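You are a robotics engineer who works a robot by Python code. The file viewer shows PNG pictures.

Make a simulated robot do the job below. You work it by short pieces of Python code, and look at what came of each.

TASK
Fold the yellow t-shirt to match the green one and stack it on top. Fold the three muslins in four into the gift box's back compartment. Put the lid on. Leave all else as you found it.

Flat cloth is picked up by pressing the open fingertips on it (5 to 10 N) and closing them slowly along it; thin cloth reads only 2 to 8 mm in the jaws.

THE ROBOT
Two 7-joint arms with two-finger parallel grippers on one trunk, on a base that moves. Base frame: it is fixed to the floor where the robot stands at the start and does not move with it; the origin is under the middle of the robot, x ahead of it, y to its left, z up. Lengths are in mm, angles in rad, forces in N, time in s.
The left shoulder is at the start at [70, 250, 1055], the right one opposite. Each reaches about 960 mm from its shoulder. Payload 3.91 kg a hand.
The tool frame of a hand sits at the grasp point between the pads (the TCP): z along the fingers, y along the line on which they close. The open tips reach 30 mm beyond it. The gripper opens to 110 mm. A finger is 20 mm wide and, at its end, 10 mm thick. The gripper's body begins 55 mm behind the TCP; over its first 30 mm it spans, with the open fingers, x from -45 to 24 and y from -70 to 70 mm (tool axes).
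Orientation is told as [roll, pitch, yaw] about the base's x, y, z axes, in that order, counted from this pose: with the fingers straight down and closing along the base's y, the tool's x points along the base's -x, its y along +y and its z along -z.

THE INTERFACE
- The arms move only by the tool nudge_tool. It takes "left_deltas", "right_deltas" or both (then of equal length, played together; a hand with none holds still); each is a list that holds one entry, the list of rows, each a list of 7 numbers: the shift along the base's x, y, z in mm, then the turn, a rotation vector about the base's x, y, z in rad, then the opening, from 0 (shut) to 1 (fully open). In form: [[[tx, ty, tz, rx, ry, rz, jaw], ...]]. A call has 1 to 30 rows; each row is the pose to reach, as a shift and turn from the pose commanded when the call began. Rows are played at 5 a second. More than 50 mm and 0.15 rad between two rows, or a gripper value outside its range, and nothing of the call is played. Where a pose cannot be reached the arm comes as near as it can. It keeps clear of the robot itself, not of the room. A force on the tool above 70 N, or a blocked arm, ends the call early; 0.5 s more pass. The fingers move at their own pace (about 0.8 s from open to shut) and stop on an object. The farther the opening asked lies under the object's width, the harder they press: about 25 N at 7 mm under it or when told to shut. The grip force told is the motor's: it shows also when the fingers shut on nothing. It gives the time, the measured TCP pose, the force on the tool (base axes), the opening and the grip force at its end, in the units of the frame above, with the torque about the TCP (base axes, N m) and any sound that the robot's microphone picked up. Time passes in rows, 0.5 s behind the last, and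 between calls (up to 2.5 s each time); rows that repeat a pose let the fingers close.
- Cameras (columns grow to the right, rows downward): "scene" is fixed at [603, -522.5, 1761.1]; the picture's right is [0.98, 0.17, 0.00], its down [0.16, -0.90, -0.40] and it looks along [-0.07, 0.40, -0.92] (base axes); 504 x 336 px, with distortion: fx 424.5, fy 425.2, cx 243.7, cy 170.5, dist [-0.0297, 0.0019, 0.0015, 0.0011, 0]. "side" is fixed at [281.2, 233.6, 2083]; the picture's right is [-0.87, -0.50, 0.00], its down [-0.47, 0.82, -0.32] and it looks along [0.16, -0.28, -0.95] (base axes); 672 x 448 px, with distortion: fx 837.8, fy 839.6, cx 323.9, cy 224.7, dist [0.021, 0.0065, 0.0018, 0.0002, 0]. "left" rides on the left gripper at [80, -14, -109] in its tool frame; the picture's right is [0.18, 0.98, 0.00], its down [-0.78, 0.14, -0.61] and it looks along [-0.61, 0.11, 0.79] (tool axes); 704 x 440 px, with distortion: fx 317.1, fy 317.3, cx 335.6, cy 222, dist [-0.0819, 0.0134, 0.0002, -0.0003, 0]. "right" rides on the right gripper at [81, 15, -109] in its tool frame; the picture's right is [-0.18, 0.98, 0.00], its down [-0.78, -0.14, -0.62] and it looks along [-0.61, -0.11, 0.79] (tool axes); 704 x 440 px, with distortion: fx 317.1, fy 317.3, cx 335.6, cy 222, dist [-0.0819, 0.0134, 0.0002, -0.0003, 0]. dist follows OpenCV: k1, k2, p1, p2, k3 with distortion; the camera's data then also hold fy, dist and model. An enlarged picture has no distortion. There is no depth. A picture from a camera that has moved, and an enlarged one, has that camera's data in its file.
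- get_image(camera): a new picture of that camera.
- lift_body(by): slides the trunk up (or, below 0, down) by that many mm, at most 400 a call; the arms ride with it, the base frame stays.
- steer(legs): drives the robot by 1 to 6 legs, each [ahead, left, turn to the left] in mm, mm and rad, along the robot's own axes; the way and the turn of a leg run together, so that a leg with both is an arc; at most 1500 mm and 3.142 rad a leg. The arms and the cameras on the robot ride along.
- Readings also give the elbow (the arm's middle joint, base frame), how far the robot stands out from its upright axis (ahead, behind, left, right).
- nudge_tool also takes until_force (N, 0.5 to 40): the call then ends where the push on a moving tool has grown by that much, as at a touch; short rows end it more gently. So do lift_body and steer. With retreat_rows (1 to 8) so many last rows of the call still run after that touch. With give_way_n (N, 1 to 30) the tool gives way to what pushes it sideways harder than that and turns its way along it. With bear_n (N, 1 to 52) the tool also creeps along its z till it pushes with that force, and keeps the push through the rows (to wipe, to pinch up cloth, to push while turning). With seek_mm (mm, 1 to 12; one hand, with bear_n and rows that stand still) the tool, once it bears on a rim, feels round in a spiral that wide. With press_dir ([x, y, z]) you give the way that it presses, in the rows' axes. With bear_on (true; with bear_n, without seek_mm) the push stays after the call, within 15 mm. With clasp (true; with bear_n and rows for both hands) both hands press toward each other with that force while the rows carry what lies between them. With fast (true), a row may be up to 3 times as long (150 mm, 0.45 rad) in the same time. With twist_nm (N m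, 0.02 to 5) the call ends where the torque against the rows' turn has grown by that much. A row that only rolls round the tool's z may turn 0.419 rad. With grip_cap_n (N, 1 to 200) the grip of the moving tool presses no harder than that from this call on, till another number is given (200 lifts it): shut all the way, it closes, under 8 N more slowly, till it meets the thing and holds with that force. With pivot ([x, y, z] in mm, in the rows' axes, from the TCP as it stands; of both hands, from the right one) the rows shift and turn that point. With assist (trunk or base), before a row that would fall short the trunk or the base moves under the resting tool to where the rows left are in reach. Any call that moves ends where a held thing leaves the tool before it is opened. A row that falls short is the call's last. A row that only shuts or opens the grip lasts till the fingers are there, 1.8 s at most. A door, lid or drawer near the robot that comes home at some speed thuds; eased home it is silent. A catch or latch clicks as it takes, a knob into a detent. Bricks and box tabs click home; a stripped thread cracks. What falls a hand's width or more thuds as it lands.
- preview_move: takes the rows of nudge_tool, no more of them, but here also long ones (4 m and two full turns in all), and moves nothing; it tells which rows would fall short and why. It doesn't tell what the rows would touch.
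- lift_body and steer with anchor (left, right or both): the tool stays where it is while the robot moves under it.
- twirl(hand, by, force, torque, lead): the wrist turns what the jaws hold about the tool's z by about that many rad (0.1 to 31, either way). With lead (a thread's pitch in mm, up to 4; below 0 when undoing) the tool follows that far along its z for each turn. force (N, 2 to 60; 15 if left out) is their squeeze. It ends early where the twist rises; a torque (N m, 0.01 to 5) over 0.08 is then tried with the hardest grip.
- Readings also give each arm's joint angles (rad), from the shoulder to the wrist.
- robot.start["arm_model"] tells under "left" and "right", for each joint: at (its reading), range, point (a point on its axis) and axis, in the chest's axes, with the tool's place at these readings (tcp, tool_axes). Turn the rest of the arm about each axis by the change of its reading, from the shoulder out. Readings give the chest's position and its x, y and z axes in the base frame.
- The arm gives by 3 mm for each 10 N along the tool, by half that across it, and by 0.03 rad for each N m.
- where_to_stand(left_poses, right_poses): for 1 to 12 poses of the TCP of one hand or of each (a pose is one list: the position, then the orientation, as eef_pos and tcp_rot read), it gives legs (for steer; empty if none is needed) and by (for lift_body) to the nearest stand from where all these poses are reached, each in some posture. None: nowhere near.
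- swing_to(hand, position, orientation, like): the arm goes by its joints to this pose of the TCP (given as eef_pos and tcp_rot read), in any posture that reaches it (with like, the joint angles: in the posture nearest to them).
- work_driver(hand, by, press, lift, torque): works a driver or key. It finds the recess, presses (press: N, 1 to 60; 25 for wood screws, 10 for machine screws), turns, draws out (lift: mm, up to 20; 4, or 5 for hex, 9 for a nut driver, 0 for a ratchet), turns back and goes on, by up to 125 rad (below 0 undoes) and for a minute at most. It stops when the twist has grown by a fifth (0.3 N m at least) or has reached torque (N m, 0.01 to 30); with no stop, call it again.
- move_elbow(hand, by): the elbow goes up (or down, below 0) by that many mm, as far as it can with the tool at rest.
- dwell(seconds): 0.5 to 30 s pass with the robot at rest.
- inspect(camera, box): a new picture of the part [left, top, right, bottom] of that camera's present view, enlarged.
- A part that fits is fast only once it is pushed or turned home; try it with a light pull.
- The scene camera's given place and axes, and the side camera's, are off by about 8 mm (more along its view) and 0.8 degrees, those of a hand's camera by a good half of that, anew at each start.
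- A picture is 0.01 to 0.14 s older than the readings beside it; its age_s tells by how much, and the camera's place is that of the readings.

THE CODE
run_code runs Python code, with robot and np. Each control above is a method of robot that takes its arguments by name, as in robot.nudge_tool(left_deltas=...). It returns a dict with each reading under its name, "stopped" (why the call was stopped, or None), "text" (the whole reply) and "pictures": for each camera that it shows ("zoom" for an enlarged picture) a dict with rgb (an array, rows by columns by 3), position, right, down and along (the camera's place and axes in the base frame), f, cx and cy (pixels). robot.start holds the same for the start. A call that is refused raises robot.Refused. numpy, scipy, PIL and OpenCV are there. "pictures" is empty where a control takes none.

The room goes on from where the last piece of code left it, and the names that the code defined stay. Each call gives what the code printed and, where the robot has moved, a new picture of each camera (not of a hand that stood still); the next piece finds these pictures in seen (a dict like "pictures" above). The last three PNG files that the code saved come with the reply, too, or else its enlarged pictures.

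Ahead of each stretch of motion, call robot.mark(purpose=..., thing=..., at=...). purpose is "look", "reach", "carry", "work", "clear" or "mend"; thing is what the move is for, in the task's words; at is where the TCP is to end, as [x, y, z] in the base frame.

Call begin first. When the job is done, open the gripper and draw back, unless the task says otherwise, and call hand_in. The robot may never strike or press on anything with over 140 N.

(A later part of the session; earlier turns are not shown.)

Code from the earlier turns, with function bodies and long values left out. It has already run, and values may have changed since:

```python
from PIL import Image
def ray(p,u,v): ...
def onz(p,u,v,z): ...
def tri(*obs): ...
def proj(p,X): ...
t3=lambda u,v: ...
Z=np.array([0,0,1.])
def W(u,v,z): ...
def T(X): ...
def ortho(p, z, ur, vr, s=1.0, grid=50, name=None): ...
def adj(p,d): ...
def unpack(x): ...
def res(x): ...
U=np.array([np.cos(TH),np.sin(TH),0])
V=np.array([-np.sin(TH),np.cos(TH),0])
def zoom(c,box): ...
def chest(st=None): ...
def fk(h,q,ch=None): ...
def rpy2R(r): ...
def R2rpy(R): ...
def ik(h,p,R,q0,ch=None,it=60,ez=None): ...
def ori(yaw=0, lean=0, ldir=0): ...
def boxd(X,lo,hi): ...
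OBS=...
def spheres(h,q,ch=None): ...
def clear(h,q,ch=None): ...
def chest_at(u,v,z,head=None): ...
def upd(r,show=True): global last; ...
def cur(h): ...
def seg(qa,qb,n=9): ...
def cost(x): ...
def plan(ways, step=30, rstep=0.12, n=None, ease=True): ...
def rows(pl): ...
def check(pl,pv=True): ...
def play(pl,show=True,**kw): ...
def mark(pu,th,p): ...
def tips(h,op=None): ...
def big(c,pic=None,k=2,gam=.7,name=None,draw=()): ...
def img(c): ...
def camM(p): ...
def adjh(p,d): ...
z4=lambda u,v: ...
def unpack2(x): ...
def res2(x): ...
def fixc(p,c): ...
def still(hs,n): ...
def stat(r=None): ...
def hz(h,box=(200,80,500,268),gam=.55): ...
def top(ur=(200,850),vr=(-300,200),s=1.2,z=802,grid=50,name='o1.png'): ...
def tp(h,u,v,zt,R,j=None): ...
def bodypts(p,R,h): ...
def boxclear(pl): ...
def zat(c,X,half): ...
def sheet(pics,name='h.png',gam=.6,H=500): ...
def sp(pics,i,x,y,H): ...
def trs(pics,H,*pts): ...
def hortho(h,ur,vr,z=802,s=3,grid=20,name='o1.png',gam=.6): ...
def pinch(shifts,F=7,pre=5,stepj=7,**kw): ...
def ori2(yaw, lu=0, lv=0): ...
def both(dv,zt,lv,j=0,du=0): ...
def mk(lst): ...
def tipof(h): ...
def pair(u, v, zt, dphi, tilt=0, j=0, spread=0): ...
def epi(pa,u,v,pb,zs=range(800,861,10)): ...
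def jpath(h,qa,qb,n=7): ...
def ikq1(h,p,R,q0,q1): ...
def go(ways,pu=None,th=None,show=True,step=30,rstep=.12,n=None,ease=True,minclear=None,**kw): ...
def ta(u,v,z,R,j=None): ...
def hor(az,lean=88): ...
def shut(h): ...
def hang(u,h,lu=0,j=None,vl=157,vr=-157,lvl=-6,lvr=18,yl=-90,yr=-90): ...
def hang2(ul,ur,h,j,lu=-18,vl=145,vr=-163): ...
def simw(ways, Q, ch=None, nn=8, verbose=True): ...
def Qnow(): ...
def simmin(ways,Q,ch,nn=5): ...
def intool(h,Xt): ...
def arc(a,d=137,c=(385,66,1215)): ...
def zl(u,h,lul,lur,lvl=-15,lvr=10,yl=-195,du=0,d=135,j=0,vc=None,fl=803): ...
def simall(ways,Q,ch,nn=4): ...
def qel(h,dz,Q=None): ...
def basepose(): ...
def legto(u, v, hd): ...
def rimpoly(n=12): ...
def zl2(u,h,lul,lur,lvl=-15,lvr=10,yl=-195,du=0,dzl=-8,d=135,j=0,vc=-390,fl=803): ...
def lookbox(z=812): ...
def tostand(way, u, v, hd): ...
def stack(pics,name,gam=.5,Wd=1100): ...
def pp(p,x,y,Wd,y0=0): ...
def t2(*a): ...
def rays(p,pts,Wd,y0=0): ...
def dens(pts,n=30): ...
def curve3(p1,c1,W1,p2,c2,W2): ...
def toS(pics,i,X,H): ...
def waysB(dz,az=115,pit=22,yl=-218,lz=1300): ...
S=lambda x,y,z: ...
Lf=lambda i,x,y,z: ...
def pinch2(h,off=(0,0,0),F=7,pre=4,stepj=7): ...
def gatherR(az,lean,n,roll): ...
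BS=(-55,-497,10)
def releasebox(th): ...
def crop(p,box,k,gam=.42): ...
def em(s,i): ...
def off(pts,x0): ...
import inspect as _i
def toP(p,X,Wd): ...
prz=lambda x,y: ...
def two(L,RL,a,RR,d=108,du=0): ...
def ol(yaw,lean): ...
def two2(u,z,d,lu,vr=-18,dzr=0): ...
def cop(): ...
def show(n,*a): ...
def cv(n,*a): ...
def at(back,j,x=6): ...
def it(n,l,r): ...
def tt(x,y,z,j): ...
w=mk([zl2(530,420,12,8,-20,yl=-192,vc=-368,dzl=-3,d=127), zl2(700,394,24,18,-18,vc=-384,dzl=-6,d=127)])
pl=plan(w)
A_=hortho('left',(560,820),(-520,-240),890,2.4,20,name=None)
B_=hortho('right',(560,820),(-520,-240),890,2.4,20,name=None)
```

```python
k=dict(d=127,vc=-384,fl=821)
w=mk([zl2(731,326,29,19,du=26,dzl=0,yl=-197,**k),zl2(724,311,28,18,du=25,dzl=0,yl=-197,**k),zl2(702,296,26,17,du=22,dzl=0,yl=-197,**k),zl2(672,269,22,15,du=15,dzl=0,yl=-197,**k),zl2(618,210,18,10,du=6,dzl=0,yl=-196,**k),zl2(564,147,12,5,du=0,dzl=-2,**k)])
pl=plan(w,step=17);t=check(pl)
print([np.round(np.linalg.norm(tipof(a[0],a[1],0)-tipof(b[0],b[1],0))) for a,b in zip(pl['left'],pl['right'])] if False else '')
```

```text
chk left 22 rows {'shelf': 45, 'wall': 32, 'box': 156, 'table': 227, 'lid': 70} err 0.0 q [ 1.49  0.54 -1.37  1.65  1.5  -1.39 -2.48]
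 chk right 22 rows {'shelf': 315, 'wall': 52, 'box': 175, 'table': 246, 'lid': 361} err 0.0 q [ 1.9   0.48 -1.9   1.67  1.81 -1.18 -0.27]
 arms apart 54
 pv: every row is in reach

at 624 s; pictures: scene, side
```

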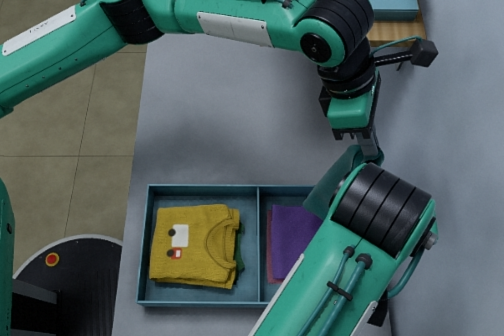

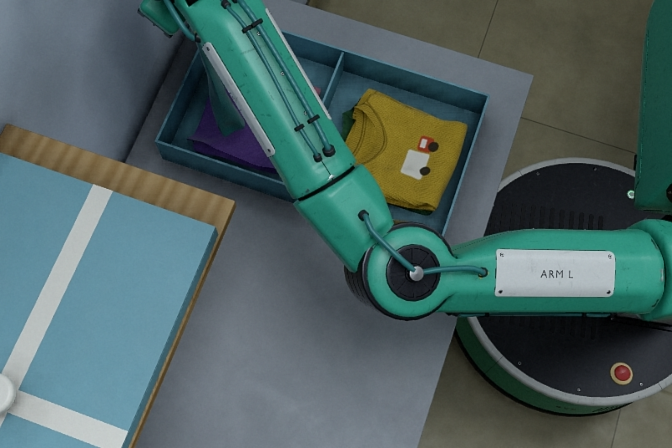

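```python
mark('work','teal muslin',pl['right'][-1][0])
play(pl)
lookbox(828)
```

```text
L uvz [ 557.4 -316.7  994.4] z [ 0.21 -0.26 -0.94] x [ 0.94 -0.23  0.27] F [ 1.  -1.5  0. ] op 2.3 g 25.1 
   q [ 1.5   0.54 -1.38  1.66  1.5  -1.39 -2.47] elb [ 279.   14. 1120.] [64, 181, 159, 230, 99]
R uvz [ 561.3 -455.9  999.9] z [ 0.09  0.17 -0.98] x [ 0.01 -0.98 -0.18] F [ 0.   1.9 -0.4] op 2.3 g 24.4 
   q [ 1.9   0.49 -1.9   1.69  1.8  -1.18 -0.26] elb [ 422. -836. 1255.] [326, 196, 178, 249, 376]
chest [ -54. -493. 1143.] t 628.4
at 629 s; pictures: scene, right, left, side, o1.png, o2.png
```

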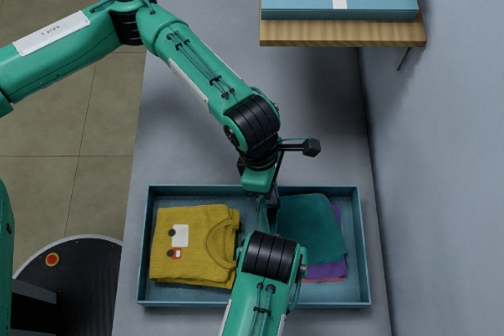

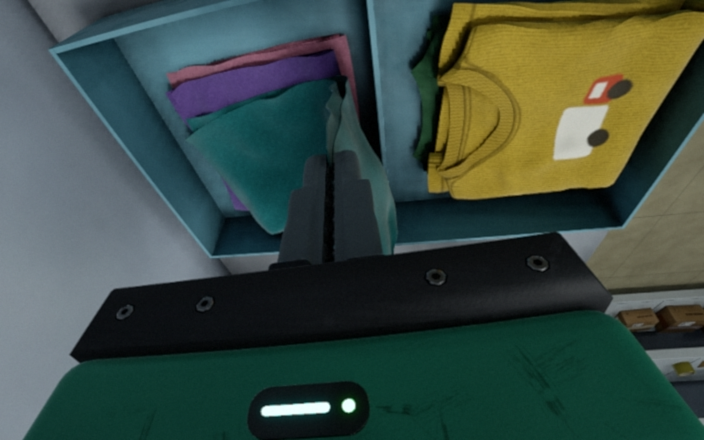

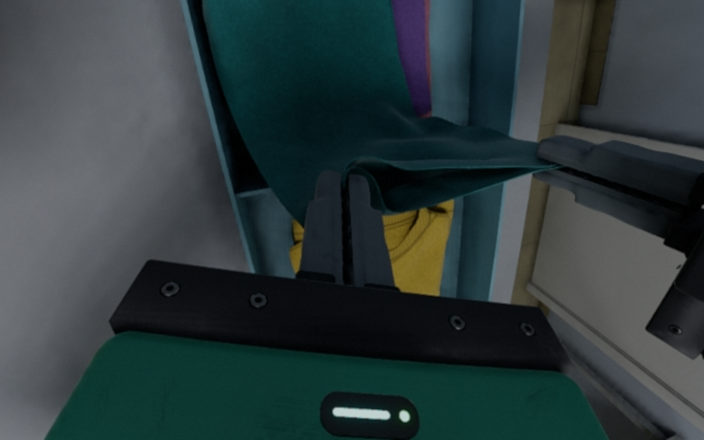

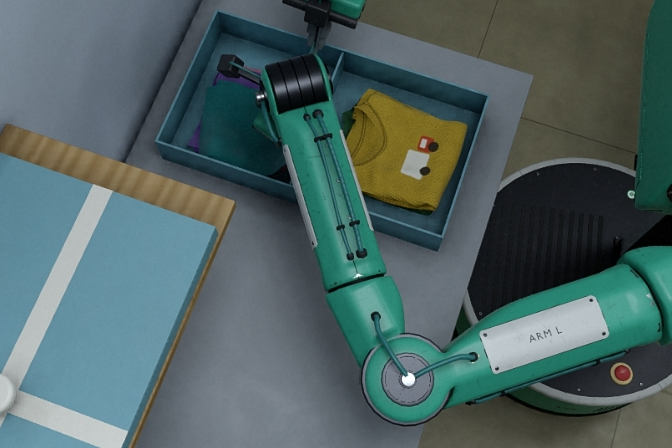

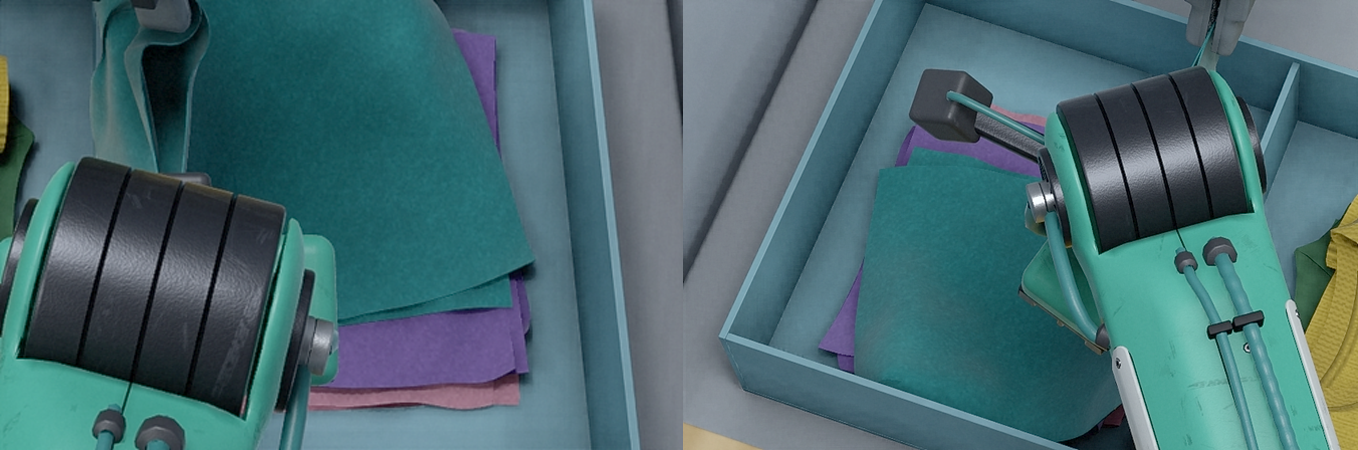

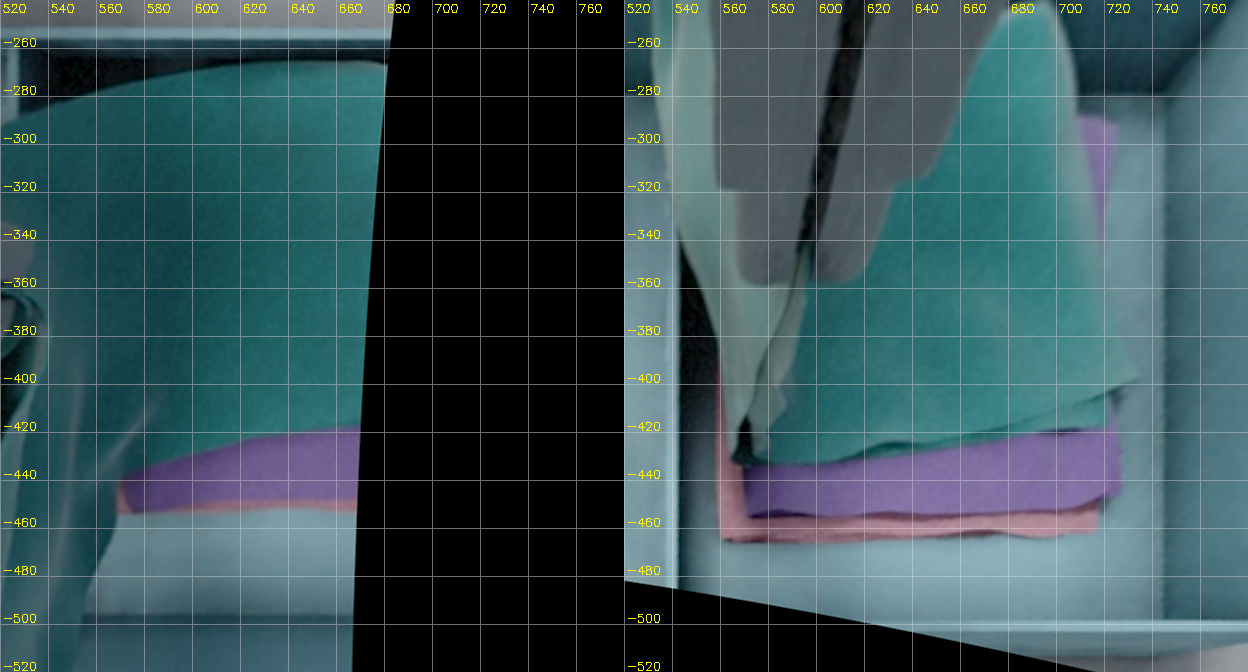

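```python
pics=[zat('scene',W(660,-310,835),42),zat('side',W(680,-320,835),62)];sheet(pics,H=600,gam=.6,name='o1.png')
top((540,780),(-480,-230),2.6,z=830,grid=20,name='o2.png')
p=img('left');Image.fromarray((255*(zoom('left',[150,0,500,260])['rgb']/255.)**.55).astype('uint8')).save('o3.png')
```

```text
at 629 s; pictures: o1.png, o2.png, o3.png
```

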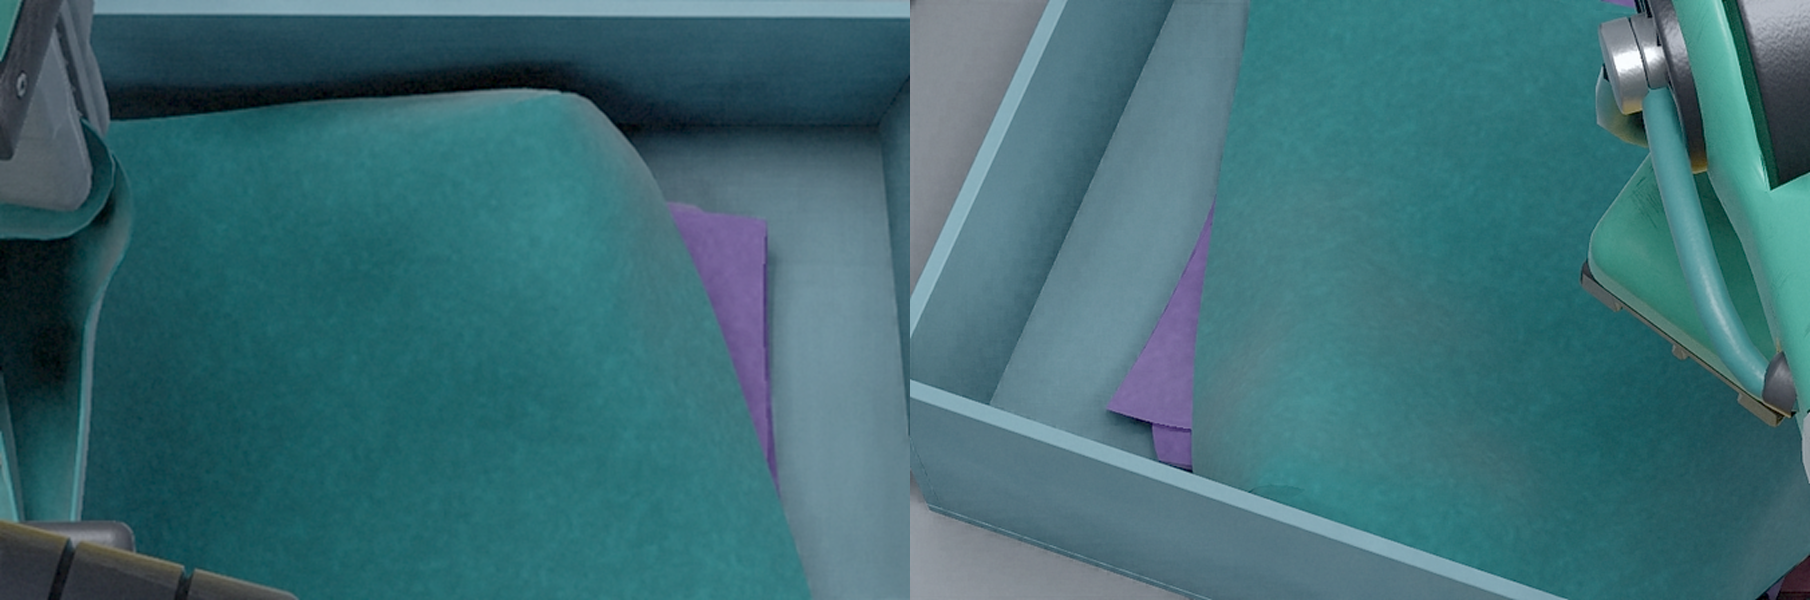

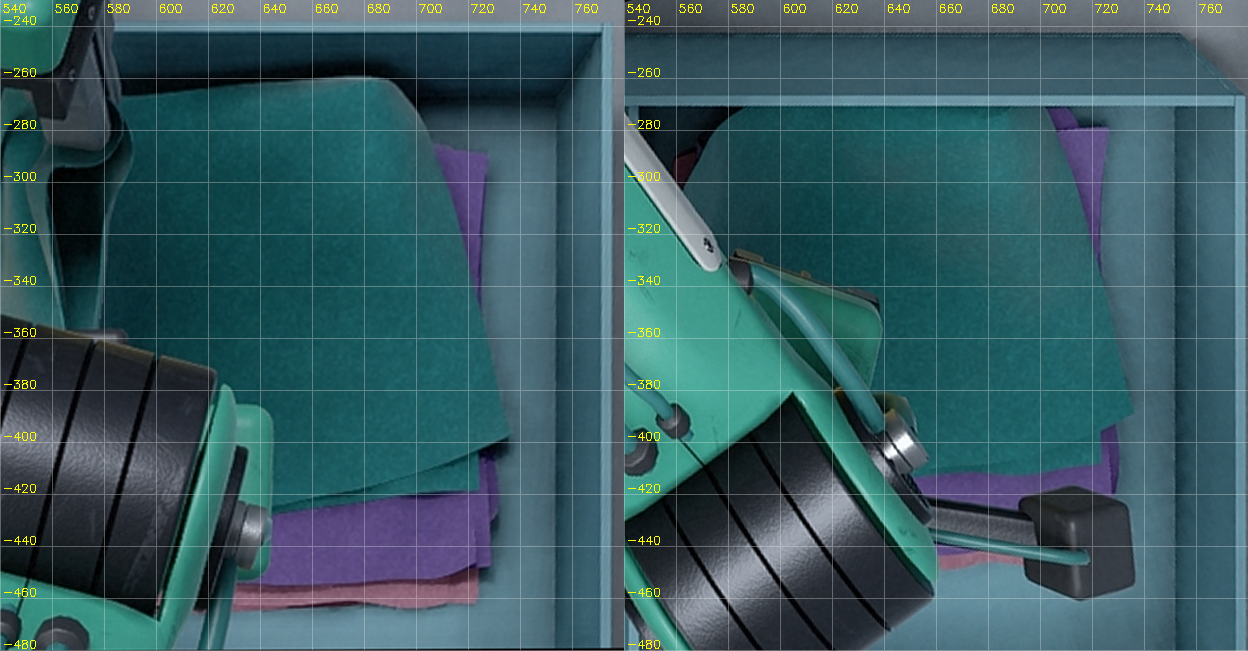

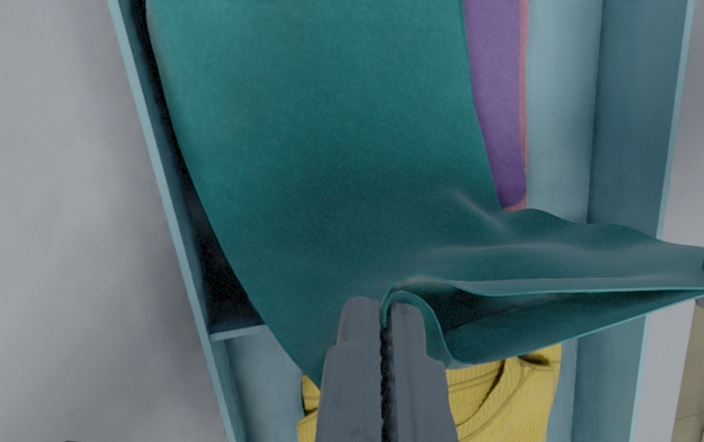

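```python
def g_(p,g=.55): return (255*(p['rgb']/255.)**g).astype('uint8')
a=zat('side',tipof('right')+Z*15,22);b=zat('scene',tipof('left')+Z*5,28);c=zoom('right',[290,140,380,270]);d=zoom('left',[500,110,660,210])
sheet([a,b,c,d],H=400,gam=.55,name='o1.png')
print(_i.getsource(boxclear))
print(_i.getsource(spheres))
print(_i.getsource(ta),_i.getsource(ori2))
```

```text
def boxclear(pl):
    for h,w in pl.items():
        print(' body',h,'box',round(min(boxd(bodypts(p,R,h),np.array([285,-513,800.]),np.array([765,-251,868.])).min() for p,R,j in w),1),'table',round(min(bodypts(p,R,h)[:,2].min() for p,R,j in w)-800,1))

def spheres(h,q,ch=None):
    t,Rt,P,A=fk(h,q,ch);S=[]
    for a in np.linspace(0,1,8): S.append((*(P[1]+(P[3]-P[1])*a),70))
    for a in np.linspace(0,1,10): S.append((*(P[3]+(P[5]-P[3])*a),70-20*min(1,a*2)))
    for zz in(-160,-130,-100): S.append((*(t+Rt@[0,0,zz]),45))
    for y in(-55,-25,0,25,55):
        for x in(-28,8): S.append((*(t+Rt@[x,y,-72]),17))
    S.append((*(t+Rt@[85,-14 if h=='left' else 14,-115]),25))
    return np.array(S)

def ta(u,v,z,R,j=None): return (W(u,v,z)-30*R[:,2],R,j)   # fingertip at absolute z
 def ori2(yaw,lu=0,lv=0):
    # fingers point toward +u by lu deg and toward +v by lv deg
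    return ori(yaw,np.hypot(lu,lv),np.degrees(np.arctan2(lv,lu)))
at 629 s; pictures: none, as the robot has not moved
```

View o1.png

```text
The path o1.png is not an absolute path, it should start with `/`. Maybe you meant /o1.png?
```

```python
sheet([a,b],H=450,gam=.55,name='o2.png');sheet([c,d],H=450,gam=.55,name='o3.png')
```

```text
at 629 s; pictures: o2.png, o3.png
```

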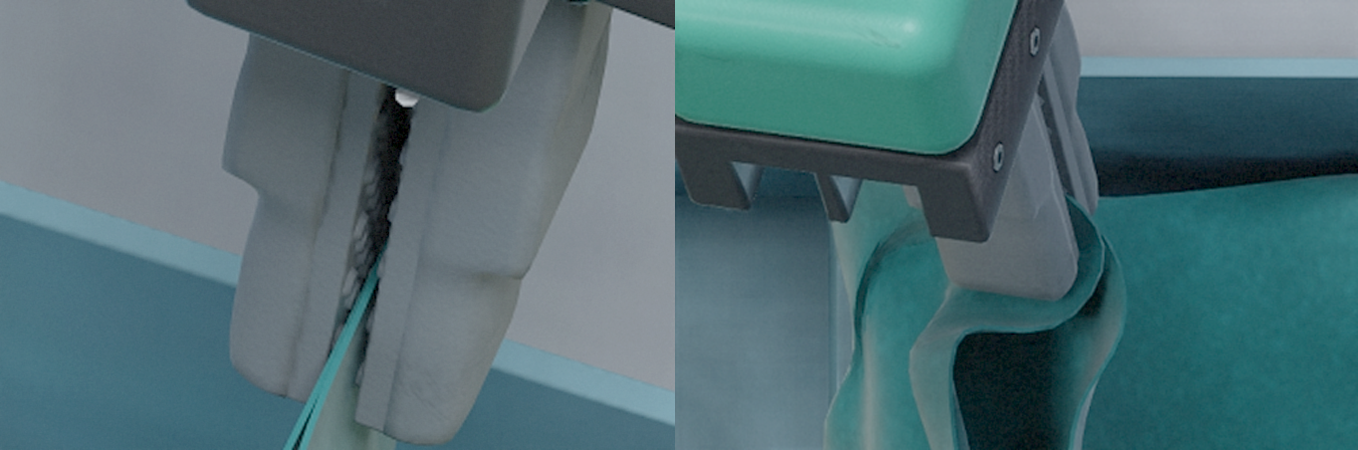

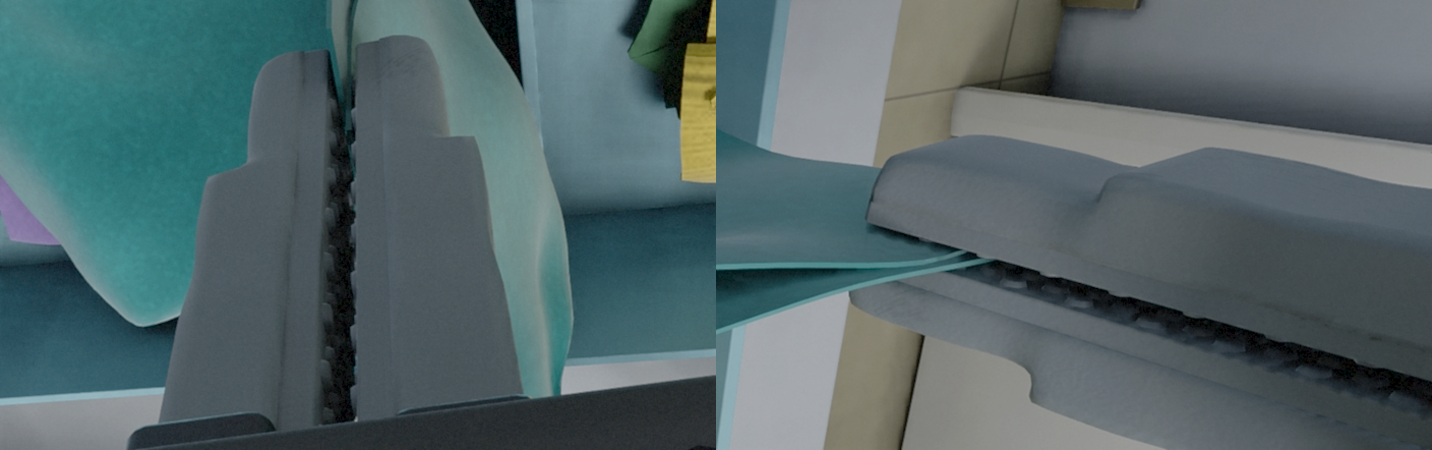

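```python
w={'left':[ta(600,-318,946,ori2(-194,12,-13),0),ta(647,-307,912,ori2(-188,13,-10),0),ta(681,-298,872,ori2(-183,14,-7),0),ta(697,-294,848,ori2(-180,14,-6),0)],
   'right':[ta(598,-443,950,ori2(92,3,10),0),ta(648,-432,917,ori2(95,0,10),0),ta(685,-422,878,ori2(97,0,8),0),ta(703,-417,843,ori2(98,0,6),0)]}
pl=plan(w,step=17);t=check(pl);boxclear(pl)
print([int(np.linalg.norm(a[0]+30*a[1][:,2]-b[0]-30*b[1][:,2])) for a,b in zip(pl['left'],pl['right'])])
```

```text
chk left 14 rows {'shelf': 40, 'wall': 50, 'box': 49, 'table': 116, 'lid': 84} err 0.0 q [ 1.4   0.28 -1.49  1.07  1.36 -1.27 -2.52]
 chk right 14 rows {'shelf': 295, 'wall': 44, 'box': 54, 'table': 125, 'lid': 347} err 0.0 q [ 1.59  0.16 -1.9   0.88  1.87 -1.25 -0.87]
 arms apart 31
 pv: every row is in reach
 body left box 48.0 table 111.7
 body right box 56.0 table 124.0
[126, 125, 125, 124, 125, 125, 125, 125, 124, 124, 124, 123, 123, 123]
at 629 s; pictures: scene, side
```

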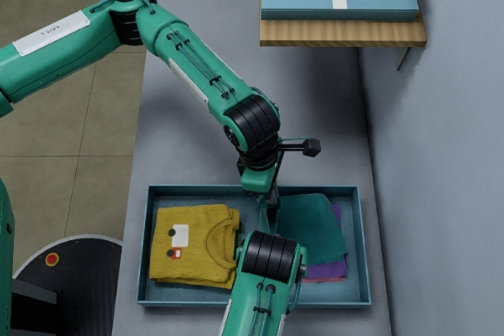

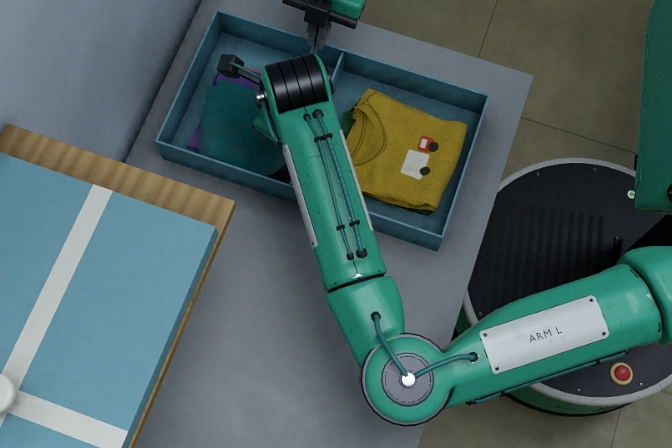

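```python
mark('work','teal muslin',pl['right'][-1][0])
play(pl)
lookbox(834)
```

```text
L uvz [ 690.1 -290.5  877.4] z [ 0.24 -0.1  -0.97] x [0.97 0.01 0.24] F [ 0.5 -1.3 -0.3] op 2.3 g 24.8 
   q [ 1.41  0.29 -1.48  1.09  1.35 -1.28 -2.51] elb [ 327.  -73. 1081.] [62, 52, 53, 121, 105]
R uvz [ 703.8 -419.1  872.3] z [-0.    0.1  -0.99] x [ 0.14 -0.99 -0.1 ] F [-0.2  1.4  0.3] op 2.3 g 25.0 
   q [ 1.59  0.17 -1.89  0.9   1.85 -1.26 -0.85] elb [ 453. -705. 1147.] [294, 47, 56, 127, 346]
chest [ -53. -493. 1143.] t 631.8
at 632 s; pictures: scene, right, left, side, o1.png, o2.png
```

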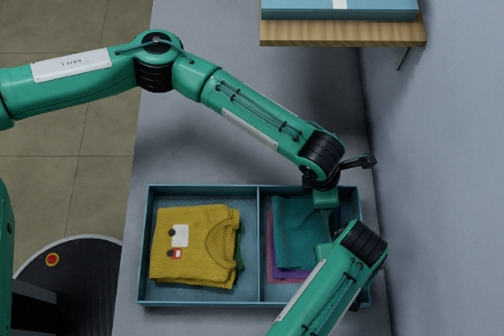

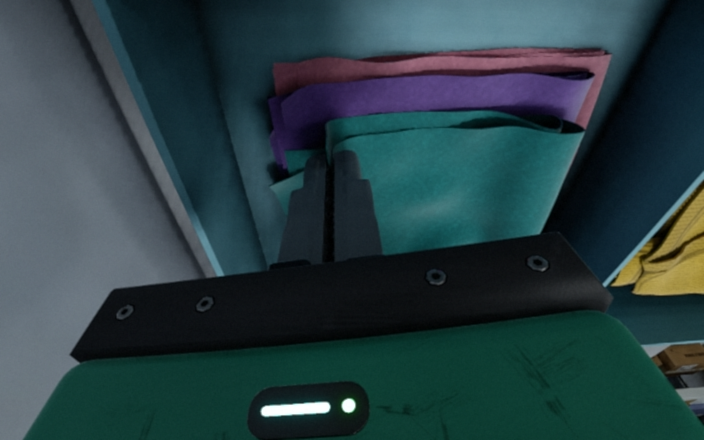

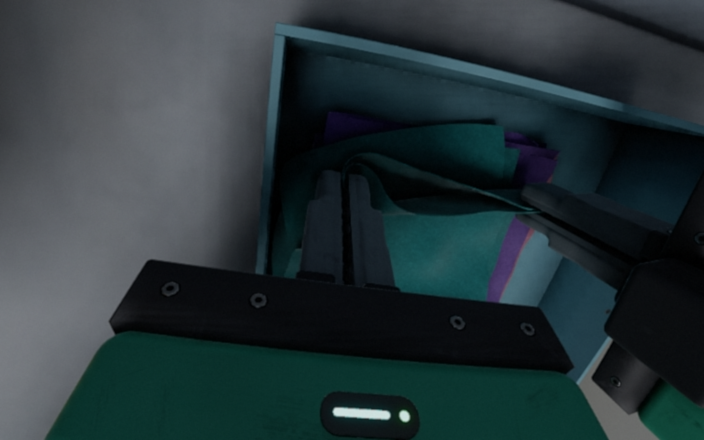

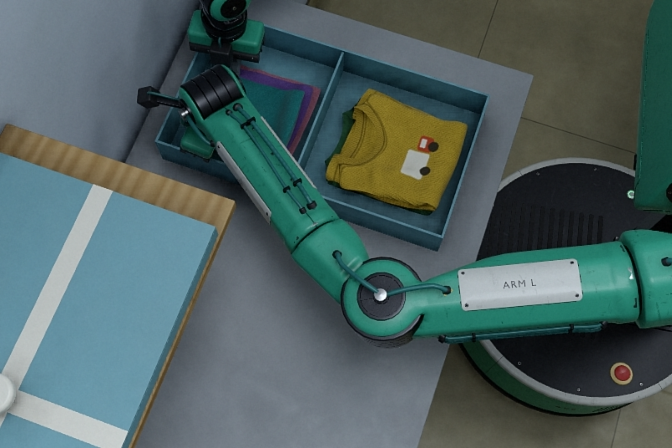

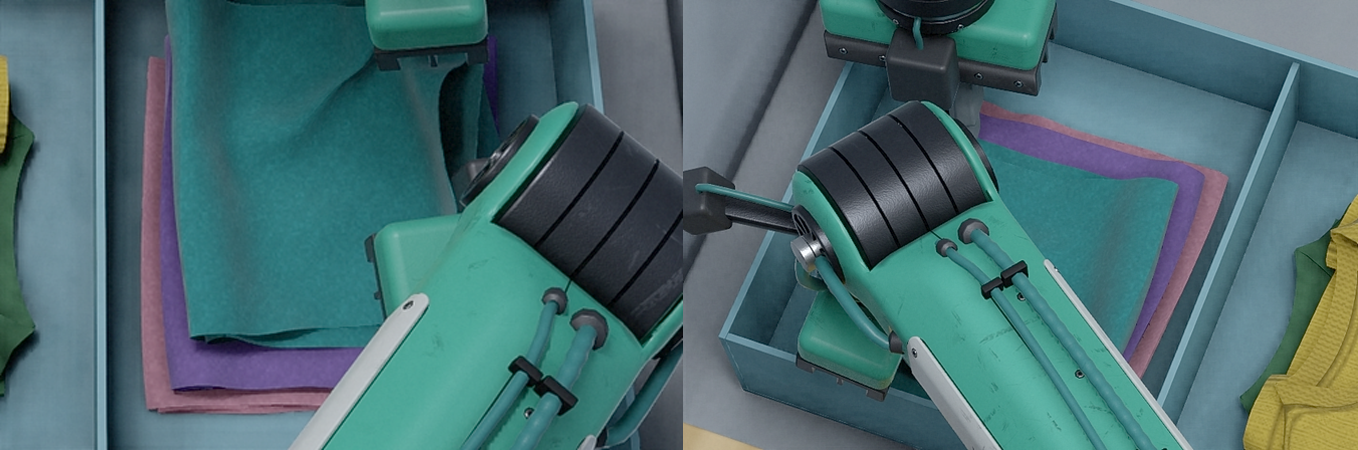

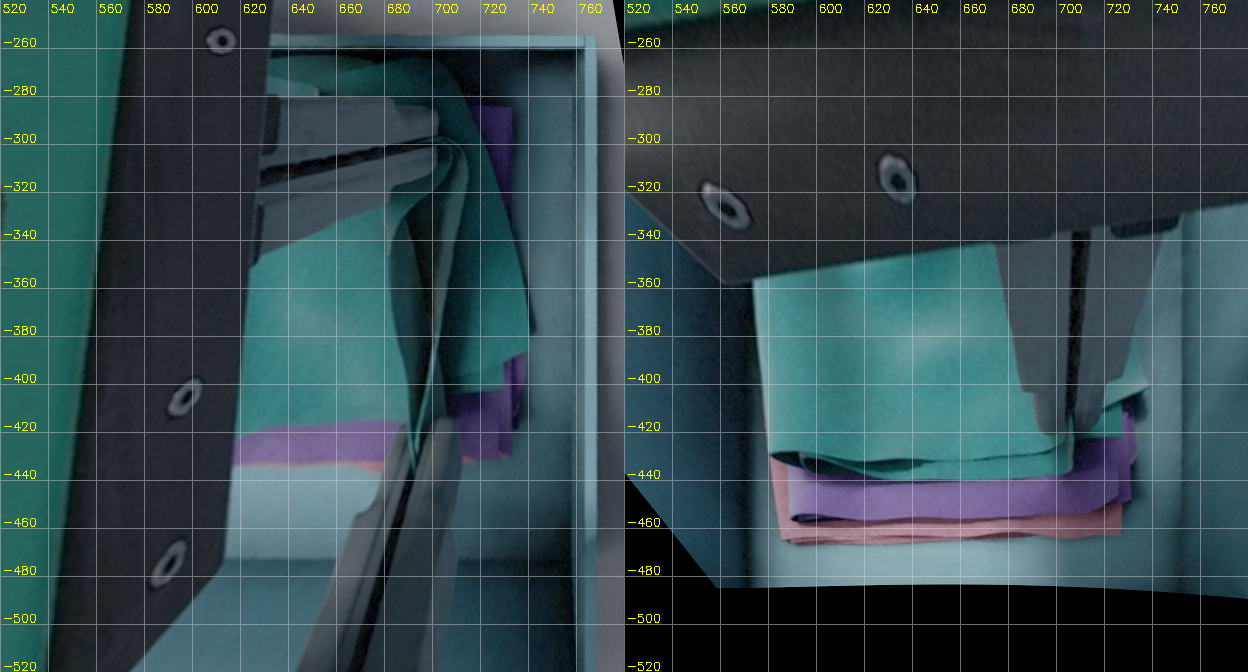

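```python
pR,RR=cur('right');pL,RL=cur('left')
pl={'left':[(pL,RL,16),(pL,RL,24),(pL+Z*2,RL,26),(pL+Z*9+V*1,RL,26),(pL+V*3+Z*27,RL,30),(pL+V*2+Z*52-U*6,RL,36),(pL-V*3+Z*78-U*22,RL,36),(pL-V*6+Z*90-U*42,RL,36)],
    'right':[(pR,RR,16),(pR,RR,30),(pR+U*4,RR,40),(pR+U*8+Z*6,RR,42),(pR+U*10+Z*25,RR,42),(pR+U*7+Z*52-V*3,RR,42),(pR-U*8+Z*78-V*10,RR,42),(pR-U*28+Z*90-V*15,RR,42)]}
t=check(pl)
if 'every' in t:
    mark('clear','teal muslin',pl['right'][-1][0]);play(pl)
lookbox(834)
```

```text
chk left 8 rows {'shelf': 33, 'wall': 49, 'box': 49, 'table': 117, 'lid': 76} err 0.0 q [ 1.51  0.38 -1.44  1.31  1.39 -1.41 -2.4 ]
 chk right 8 rows {'shelf': 287, 'wall': 33, 'box': 54, 'table': 125, 'lid': 337} err 0.0 q [ 1.73  0.26 -1.86  1.1   1.89 -1.34 -0.75]
 arms apart 30
 pv: every row is in reach
L uvz [ 647.9 -296.6  968. ] z [ 0.24 -0.1  -0.97] x [0.97 0.01 0.24] F [0.6 0.3 0.2] op 36.5 g 0.0 
   q [ 1.52  0.38 -1.45  1.32  1.41 -1.41 -2.38] elb [ 315.  -40. 1127.] [35, 95, 140, 210, 77]
R uvz [ 675.  -435.5  963.1] z [-0.    0.1  -0.99] x [ 0.14 -0.99 -0.1 ] F [0.  0.1 0.3] op 40.3 g 0.0 
   q [ 1.75  0.27 -1.88  1.12  1.9  -1.33 -0.74] elb [ 448. -748. 1208.] [298, 75, 148, 219, 346]
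chest [ -54. -493. 1144.] t 634.6
at 635 s; pictures: scene, right, left, side, o1.png, o2.png
```

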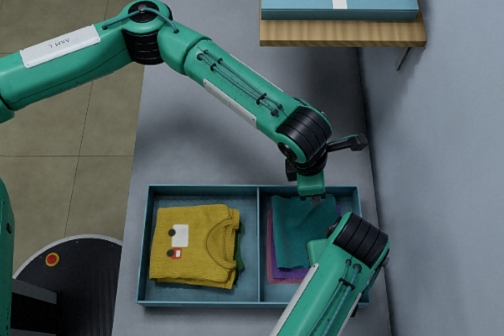

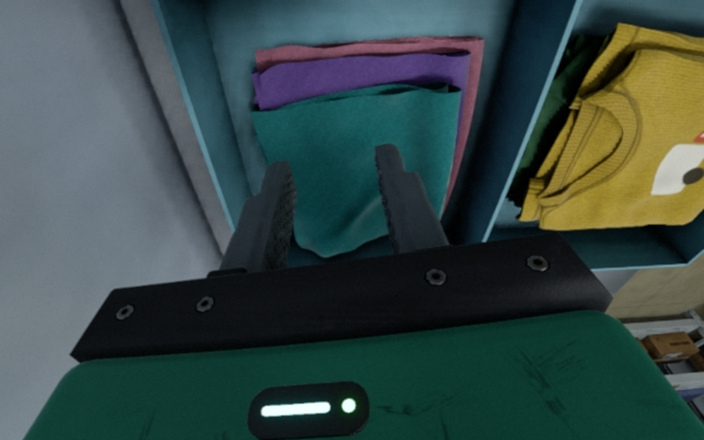

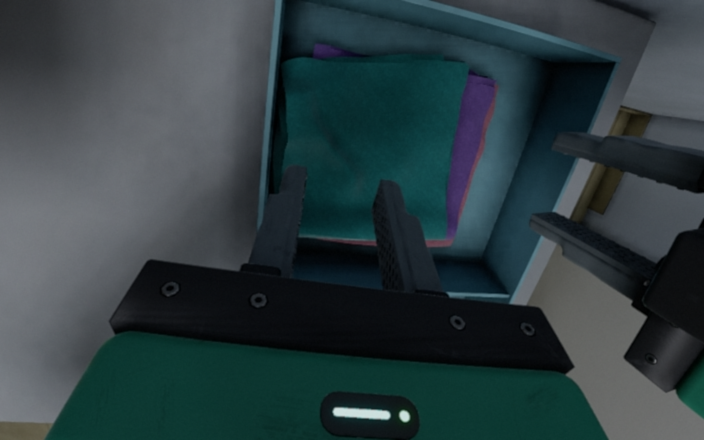

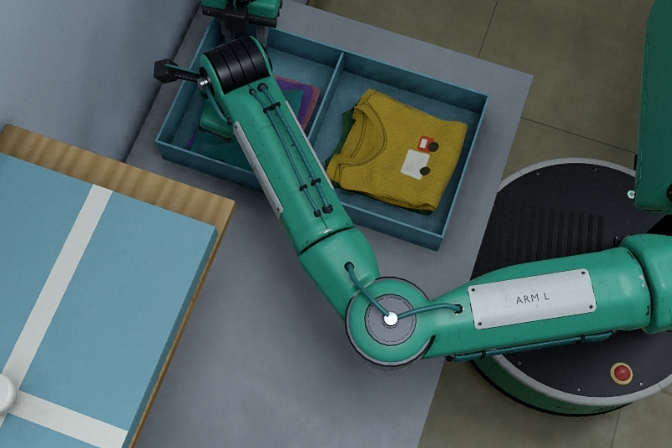

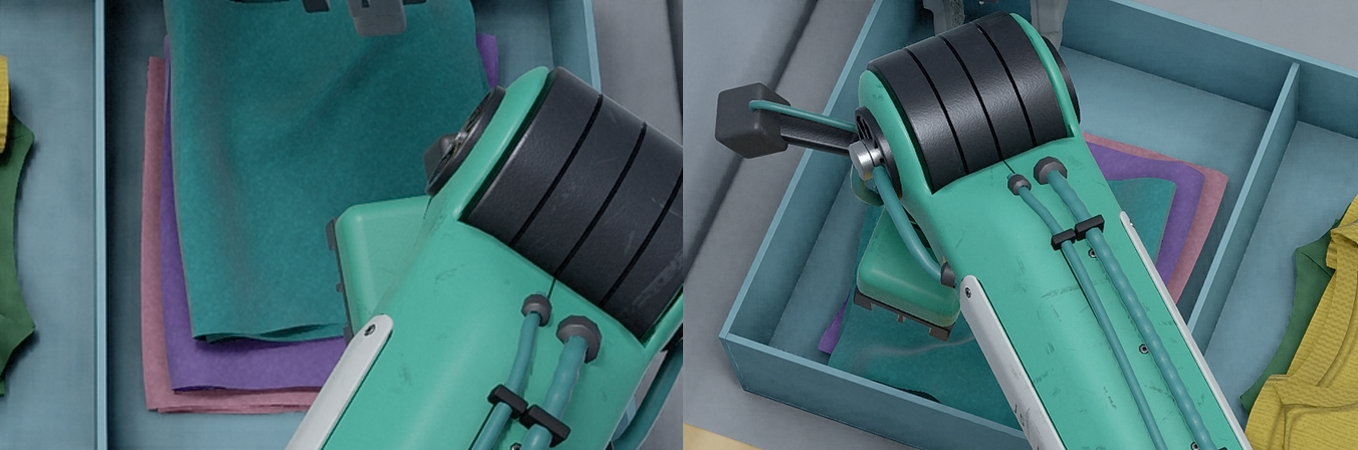

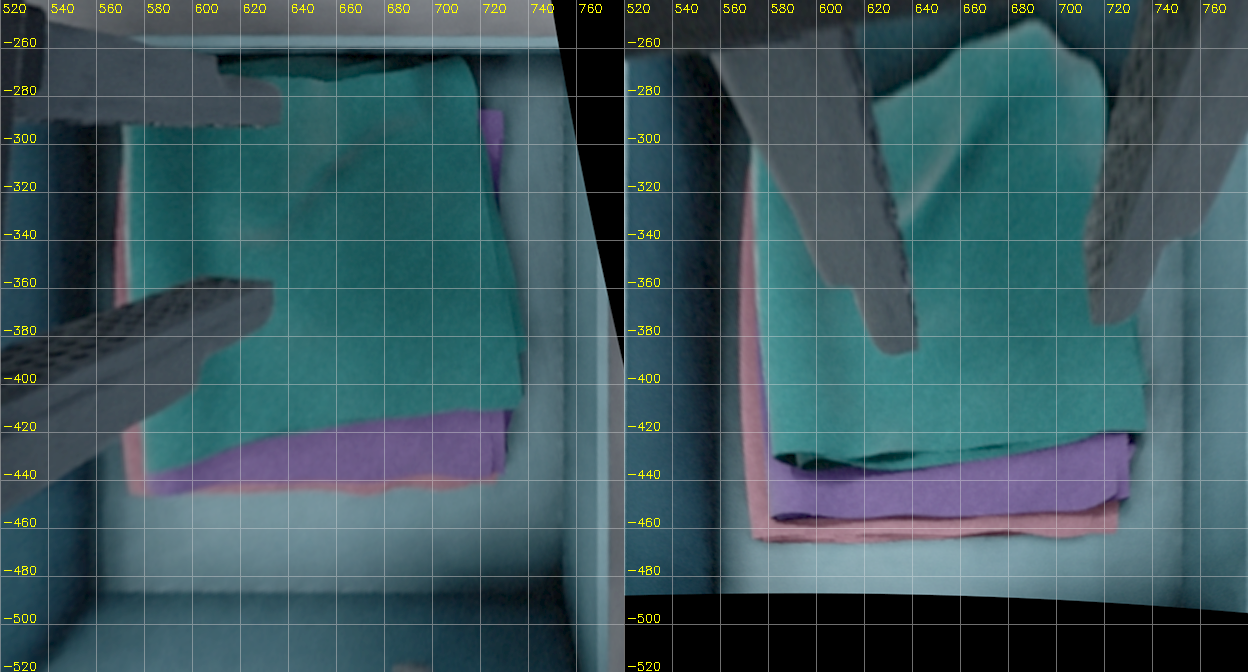

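```python
print(OBS)
a=zoom('side',[0,335,112,448]);b=zoom('side',[0,110,340,448]);c=zoom('scene',[240,0,440,60])
sheet([a,b],H=700,gam=.8,name='o1.png');sheet([c],H=400,gam=.8,name='o2.png')
```

```text
{'shelf': (array([ 528., -107., 1154.]), array([ 830.,  620., 1178.])), 'wall': (array([  820., -2000.,     0.]), array([1500., 2000., 3000.])), 'box': (array([ 283., -513.,  800.]), array([ 763., -252.,  871.])), 'table': (array([ 218., -615.,  770.]), array([830., 900., 800.])), 'lid': (array([ 531.,  -60., 1178.]), array([ 815.,  440., 1212.]))}
at 635 s; pictures: o2.png
```

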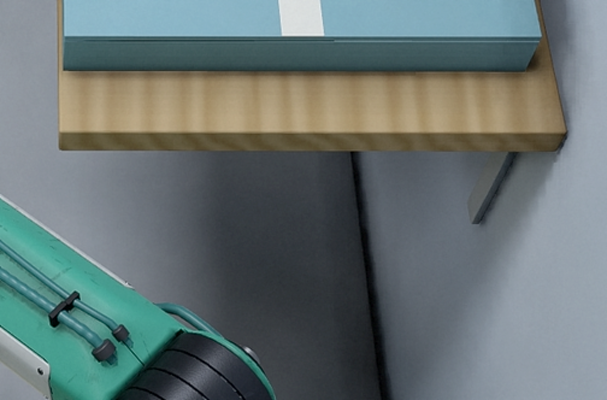

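```python
LA,LB,LC=a,b,c
sheet([LA],H=600,gam=.8,name='o1.png');sheet([LB],H=800,gam=.8,name='o2.png');sheet([LC],H=900,gam=.8,name='o3.png')
print([p['rgb'].shape for p in (LA,LB,LC)])
```

```text
[(448, 672, 3), (448, 672, 3), (332, 504, 3)]
at 635 s; pictures: o1.png, o2.png, o3.png
```

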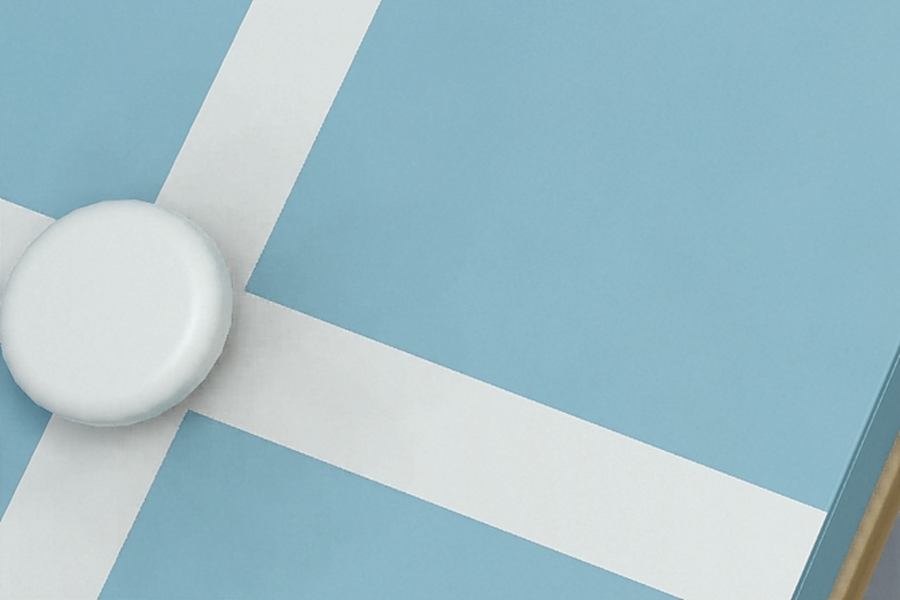

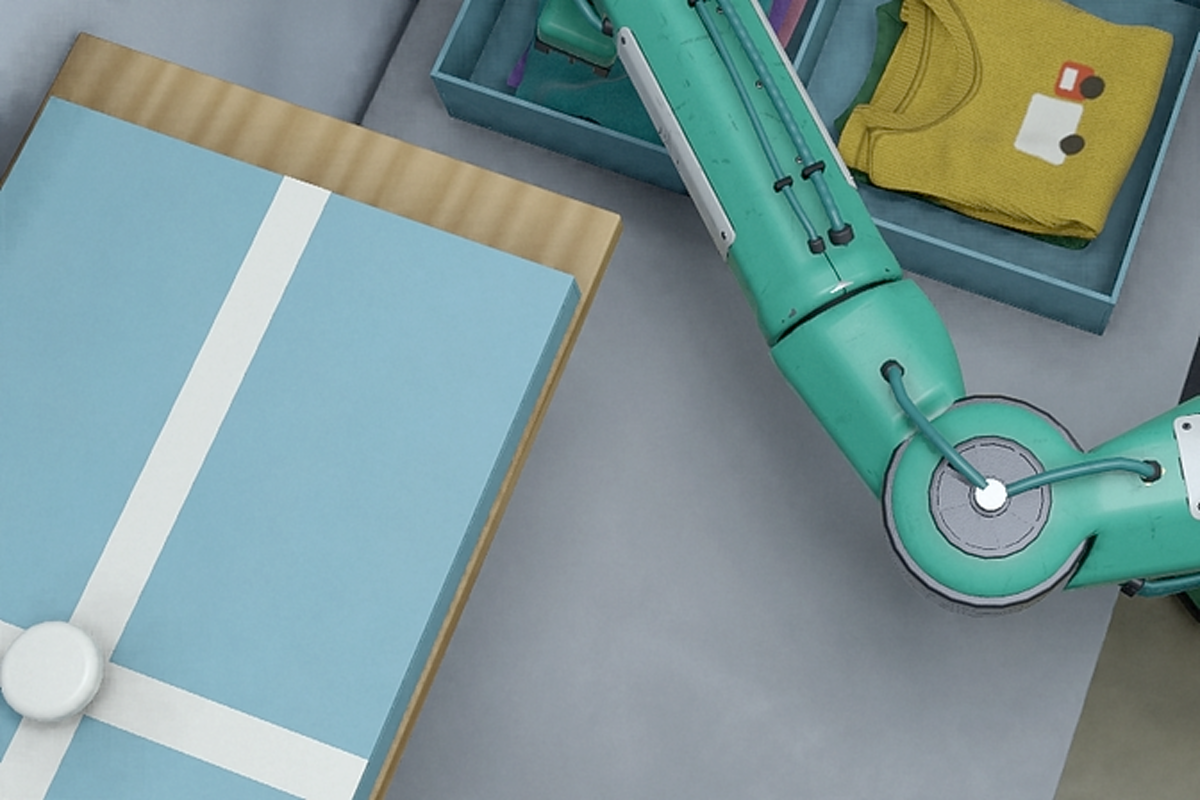

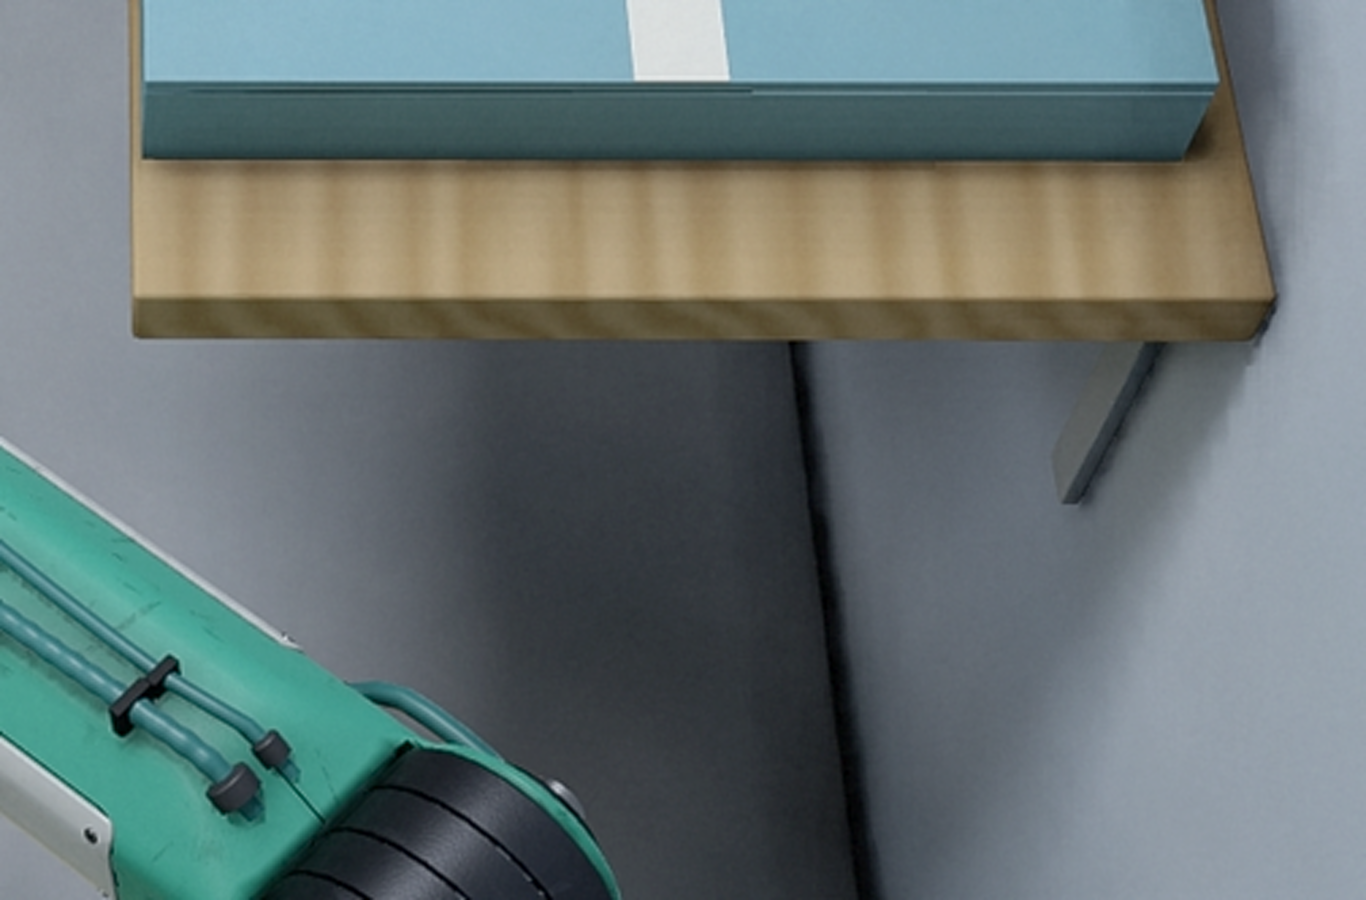

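```python
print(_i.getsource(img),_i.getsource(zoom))
for s,c in (((574,275),(144,81)),((51,97),(1219,83)),((332,193),(634,80)),((284,175),(730,81)),((581,292),(143,159)),((620,216),(133,298)),((81,33),(1276,297))):
    print(t2(pp(LB,*s,1200),pp(LC,*c,1366)))
for z in (1205,):
    for n,(P,s,Wd) in dict(c1=(LB,(574,275),1200),c2=(LB,(51,97),1200),x1=(LA,(245,290),900),x2=(LA,(188,410),900),e1=(LA,(827,512),900)).items():
        print(n,T(onz(*pp(P,*s,Wd),z)).round(1))
for z in (1215,1225,1235,1245):
    print(z,[T(onz(*pp(LA,*s,900),z)).round(1) for s in ((108,310),(118,200),(105,426))])
```

```text
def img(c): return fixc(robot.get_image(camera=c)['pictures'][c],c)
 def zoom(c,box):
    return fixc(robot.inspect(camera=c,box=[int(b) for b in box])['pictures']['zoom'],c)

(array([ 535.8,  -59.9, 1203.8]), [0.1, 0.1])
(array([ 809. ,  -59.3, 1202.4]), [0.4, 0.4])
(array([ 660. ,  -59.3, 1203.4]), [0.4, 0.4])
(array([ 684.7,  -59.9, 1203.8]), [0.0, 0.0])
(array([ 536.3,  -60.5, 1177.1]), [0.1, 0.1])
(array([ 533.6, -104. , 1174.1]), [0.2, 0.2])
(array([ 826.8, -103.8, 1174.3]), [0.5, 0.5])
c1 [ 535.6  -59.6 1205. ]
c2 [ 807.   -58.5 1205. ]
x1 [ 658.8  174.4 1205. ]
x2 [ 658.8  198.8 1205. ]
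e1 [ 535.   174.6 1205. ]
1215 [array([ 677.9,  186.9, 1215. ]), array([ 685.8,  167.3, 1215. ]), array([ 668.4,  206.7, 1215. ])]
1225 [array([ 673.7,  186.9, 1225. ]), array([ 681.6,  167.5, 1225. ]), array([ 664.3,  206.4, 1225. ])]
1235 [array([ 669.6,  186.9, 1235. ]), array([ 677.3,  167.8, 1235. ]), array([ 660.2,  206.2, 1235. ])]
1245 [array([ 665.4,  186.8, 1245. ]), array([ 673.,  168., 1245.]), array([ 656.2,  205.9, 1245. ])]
at 635 s; pictures: none, as the robot has not moved
```

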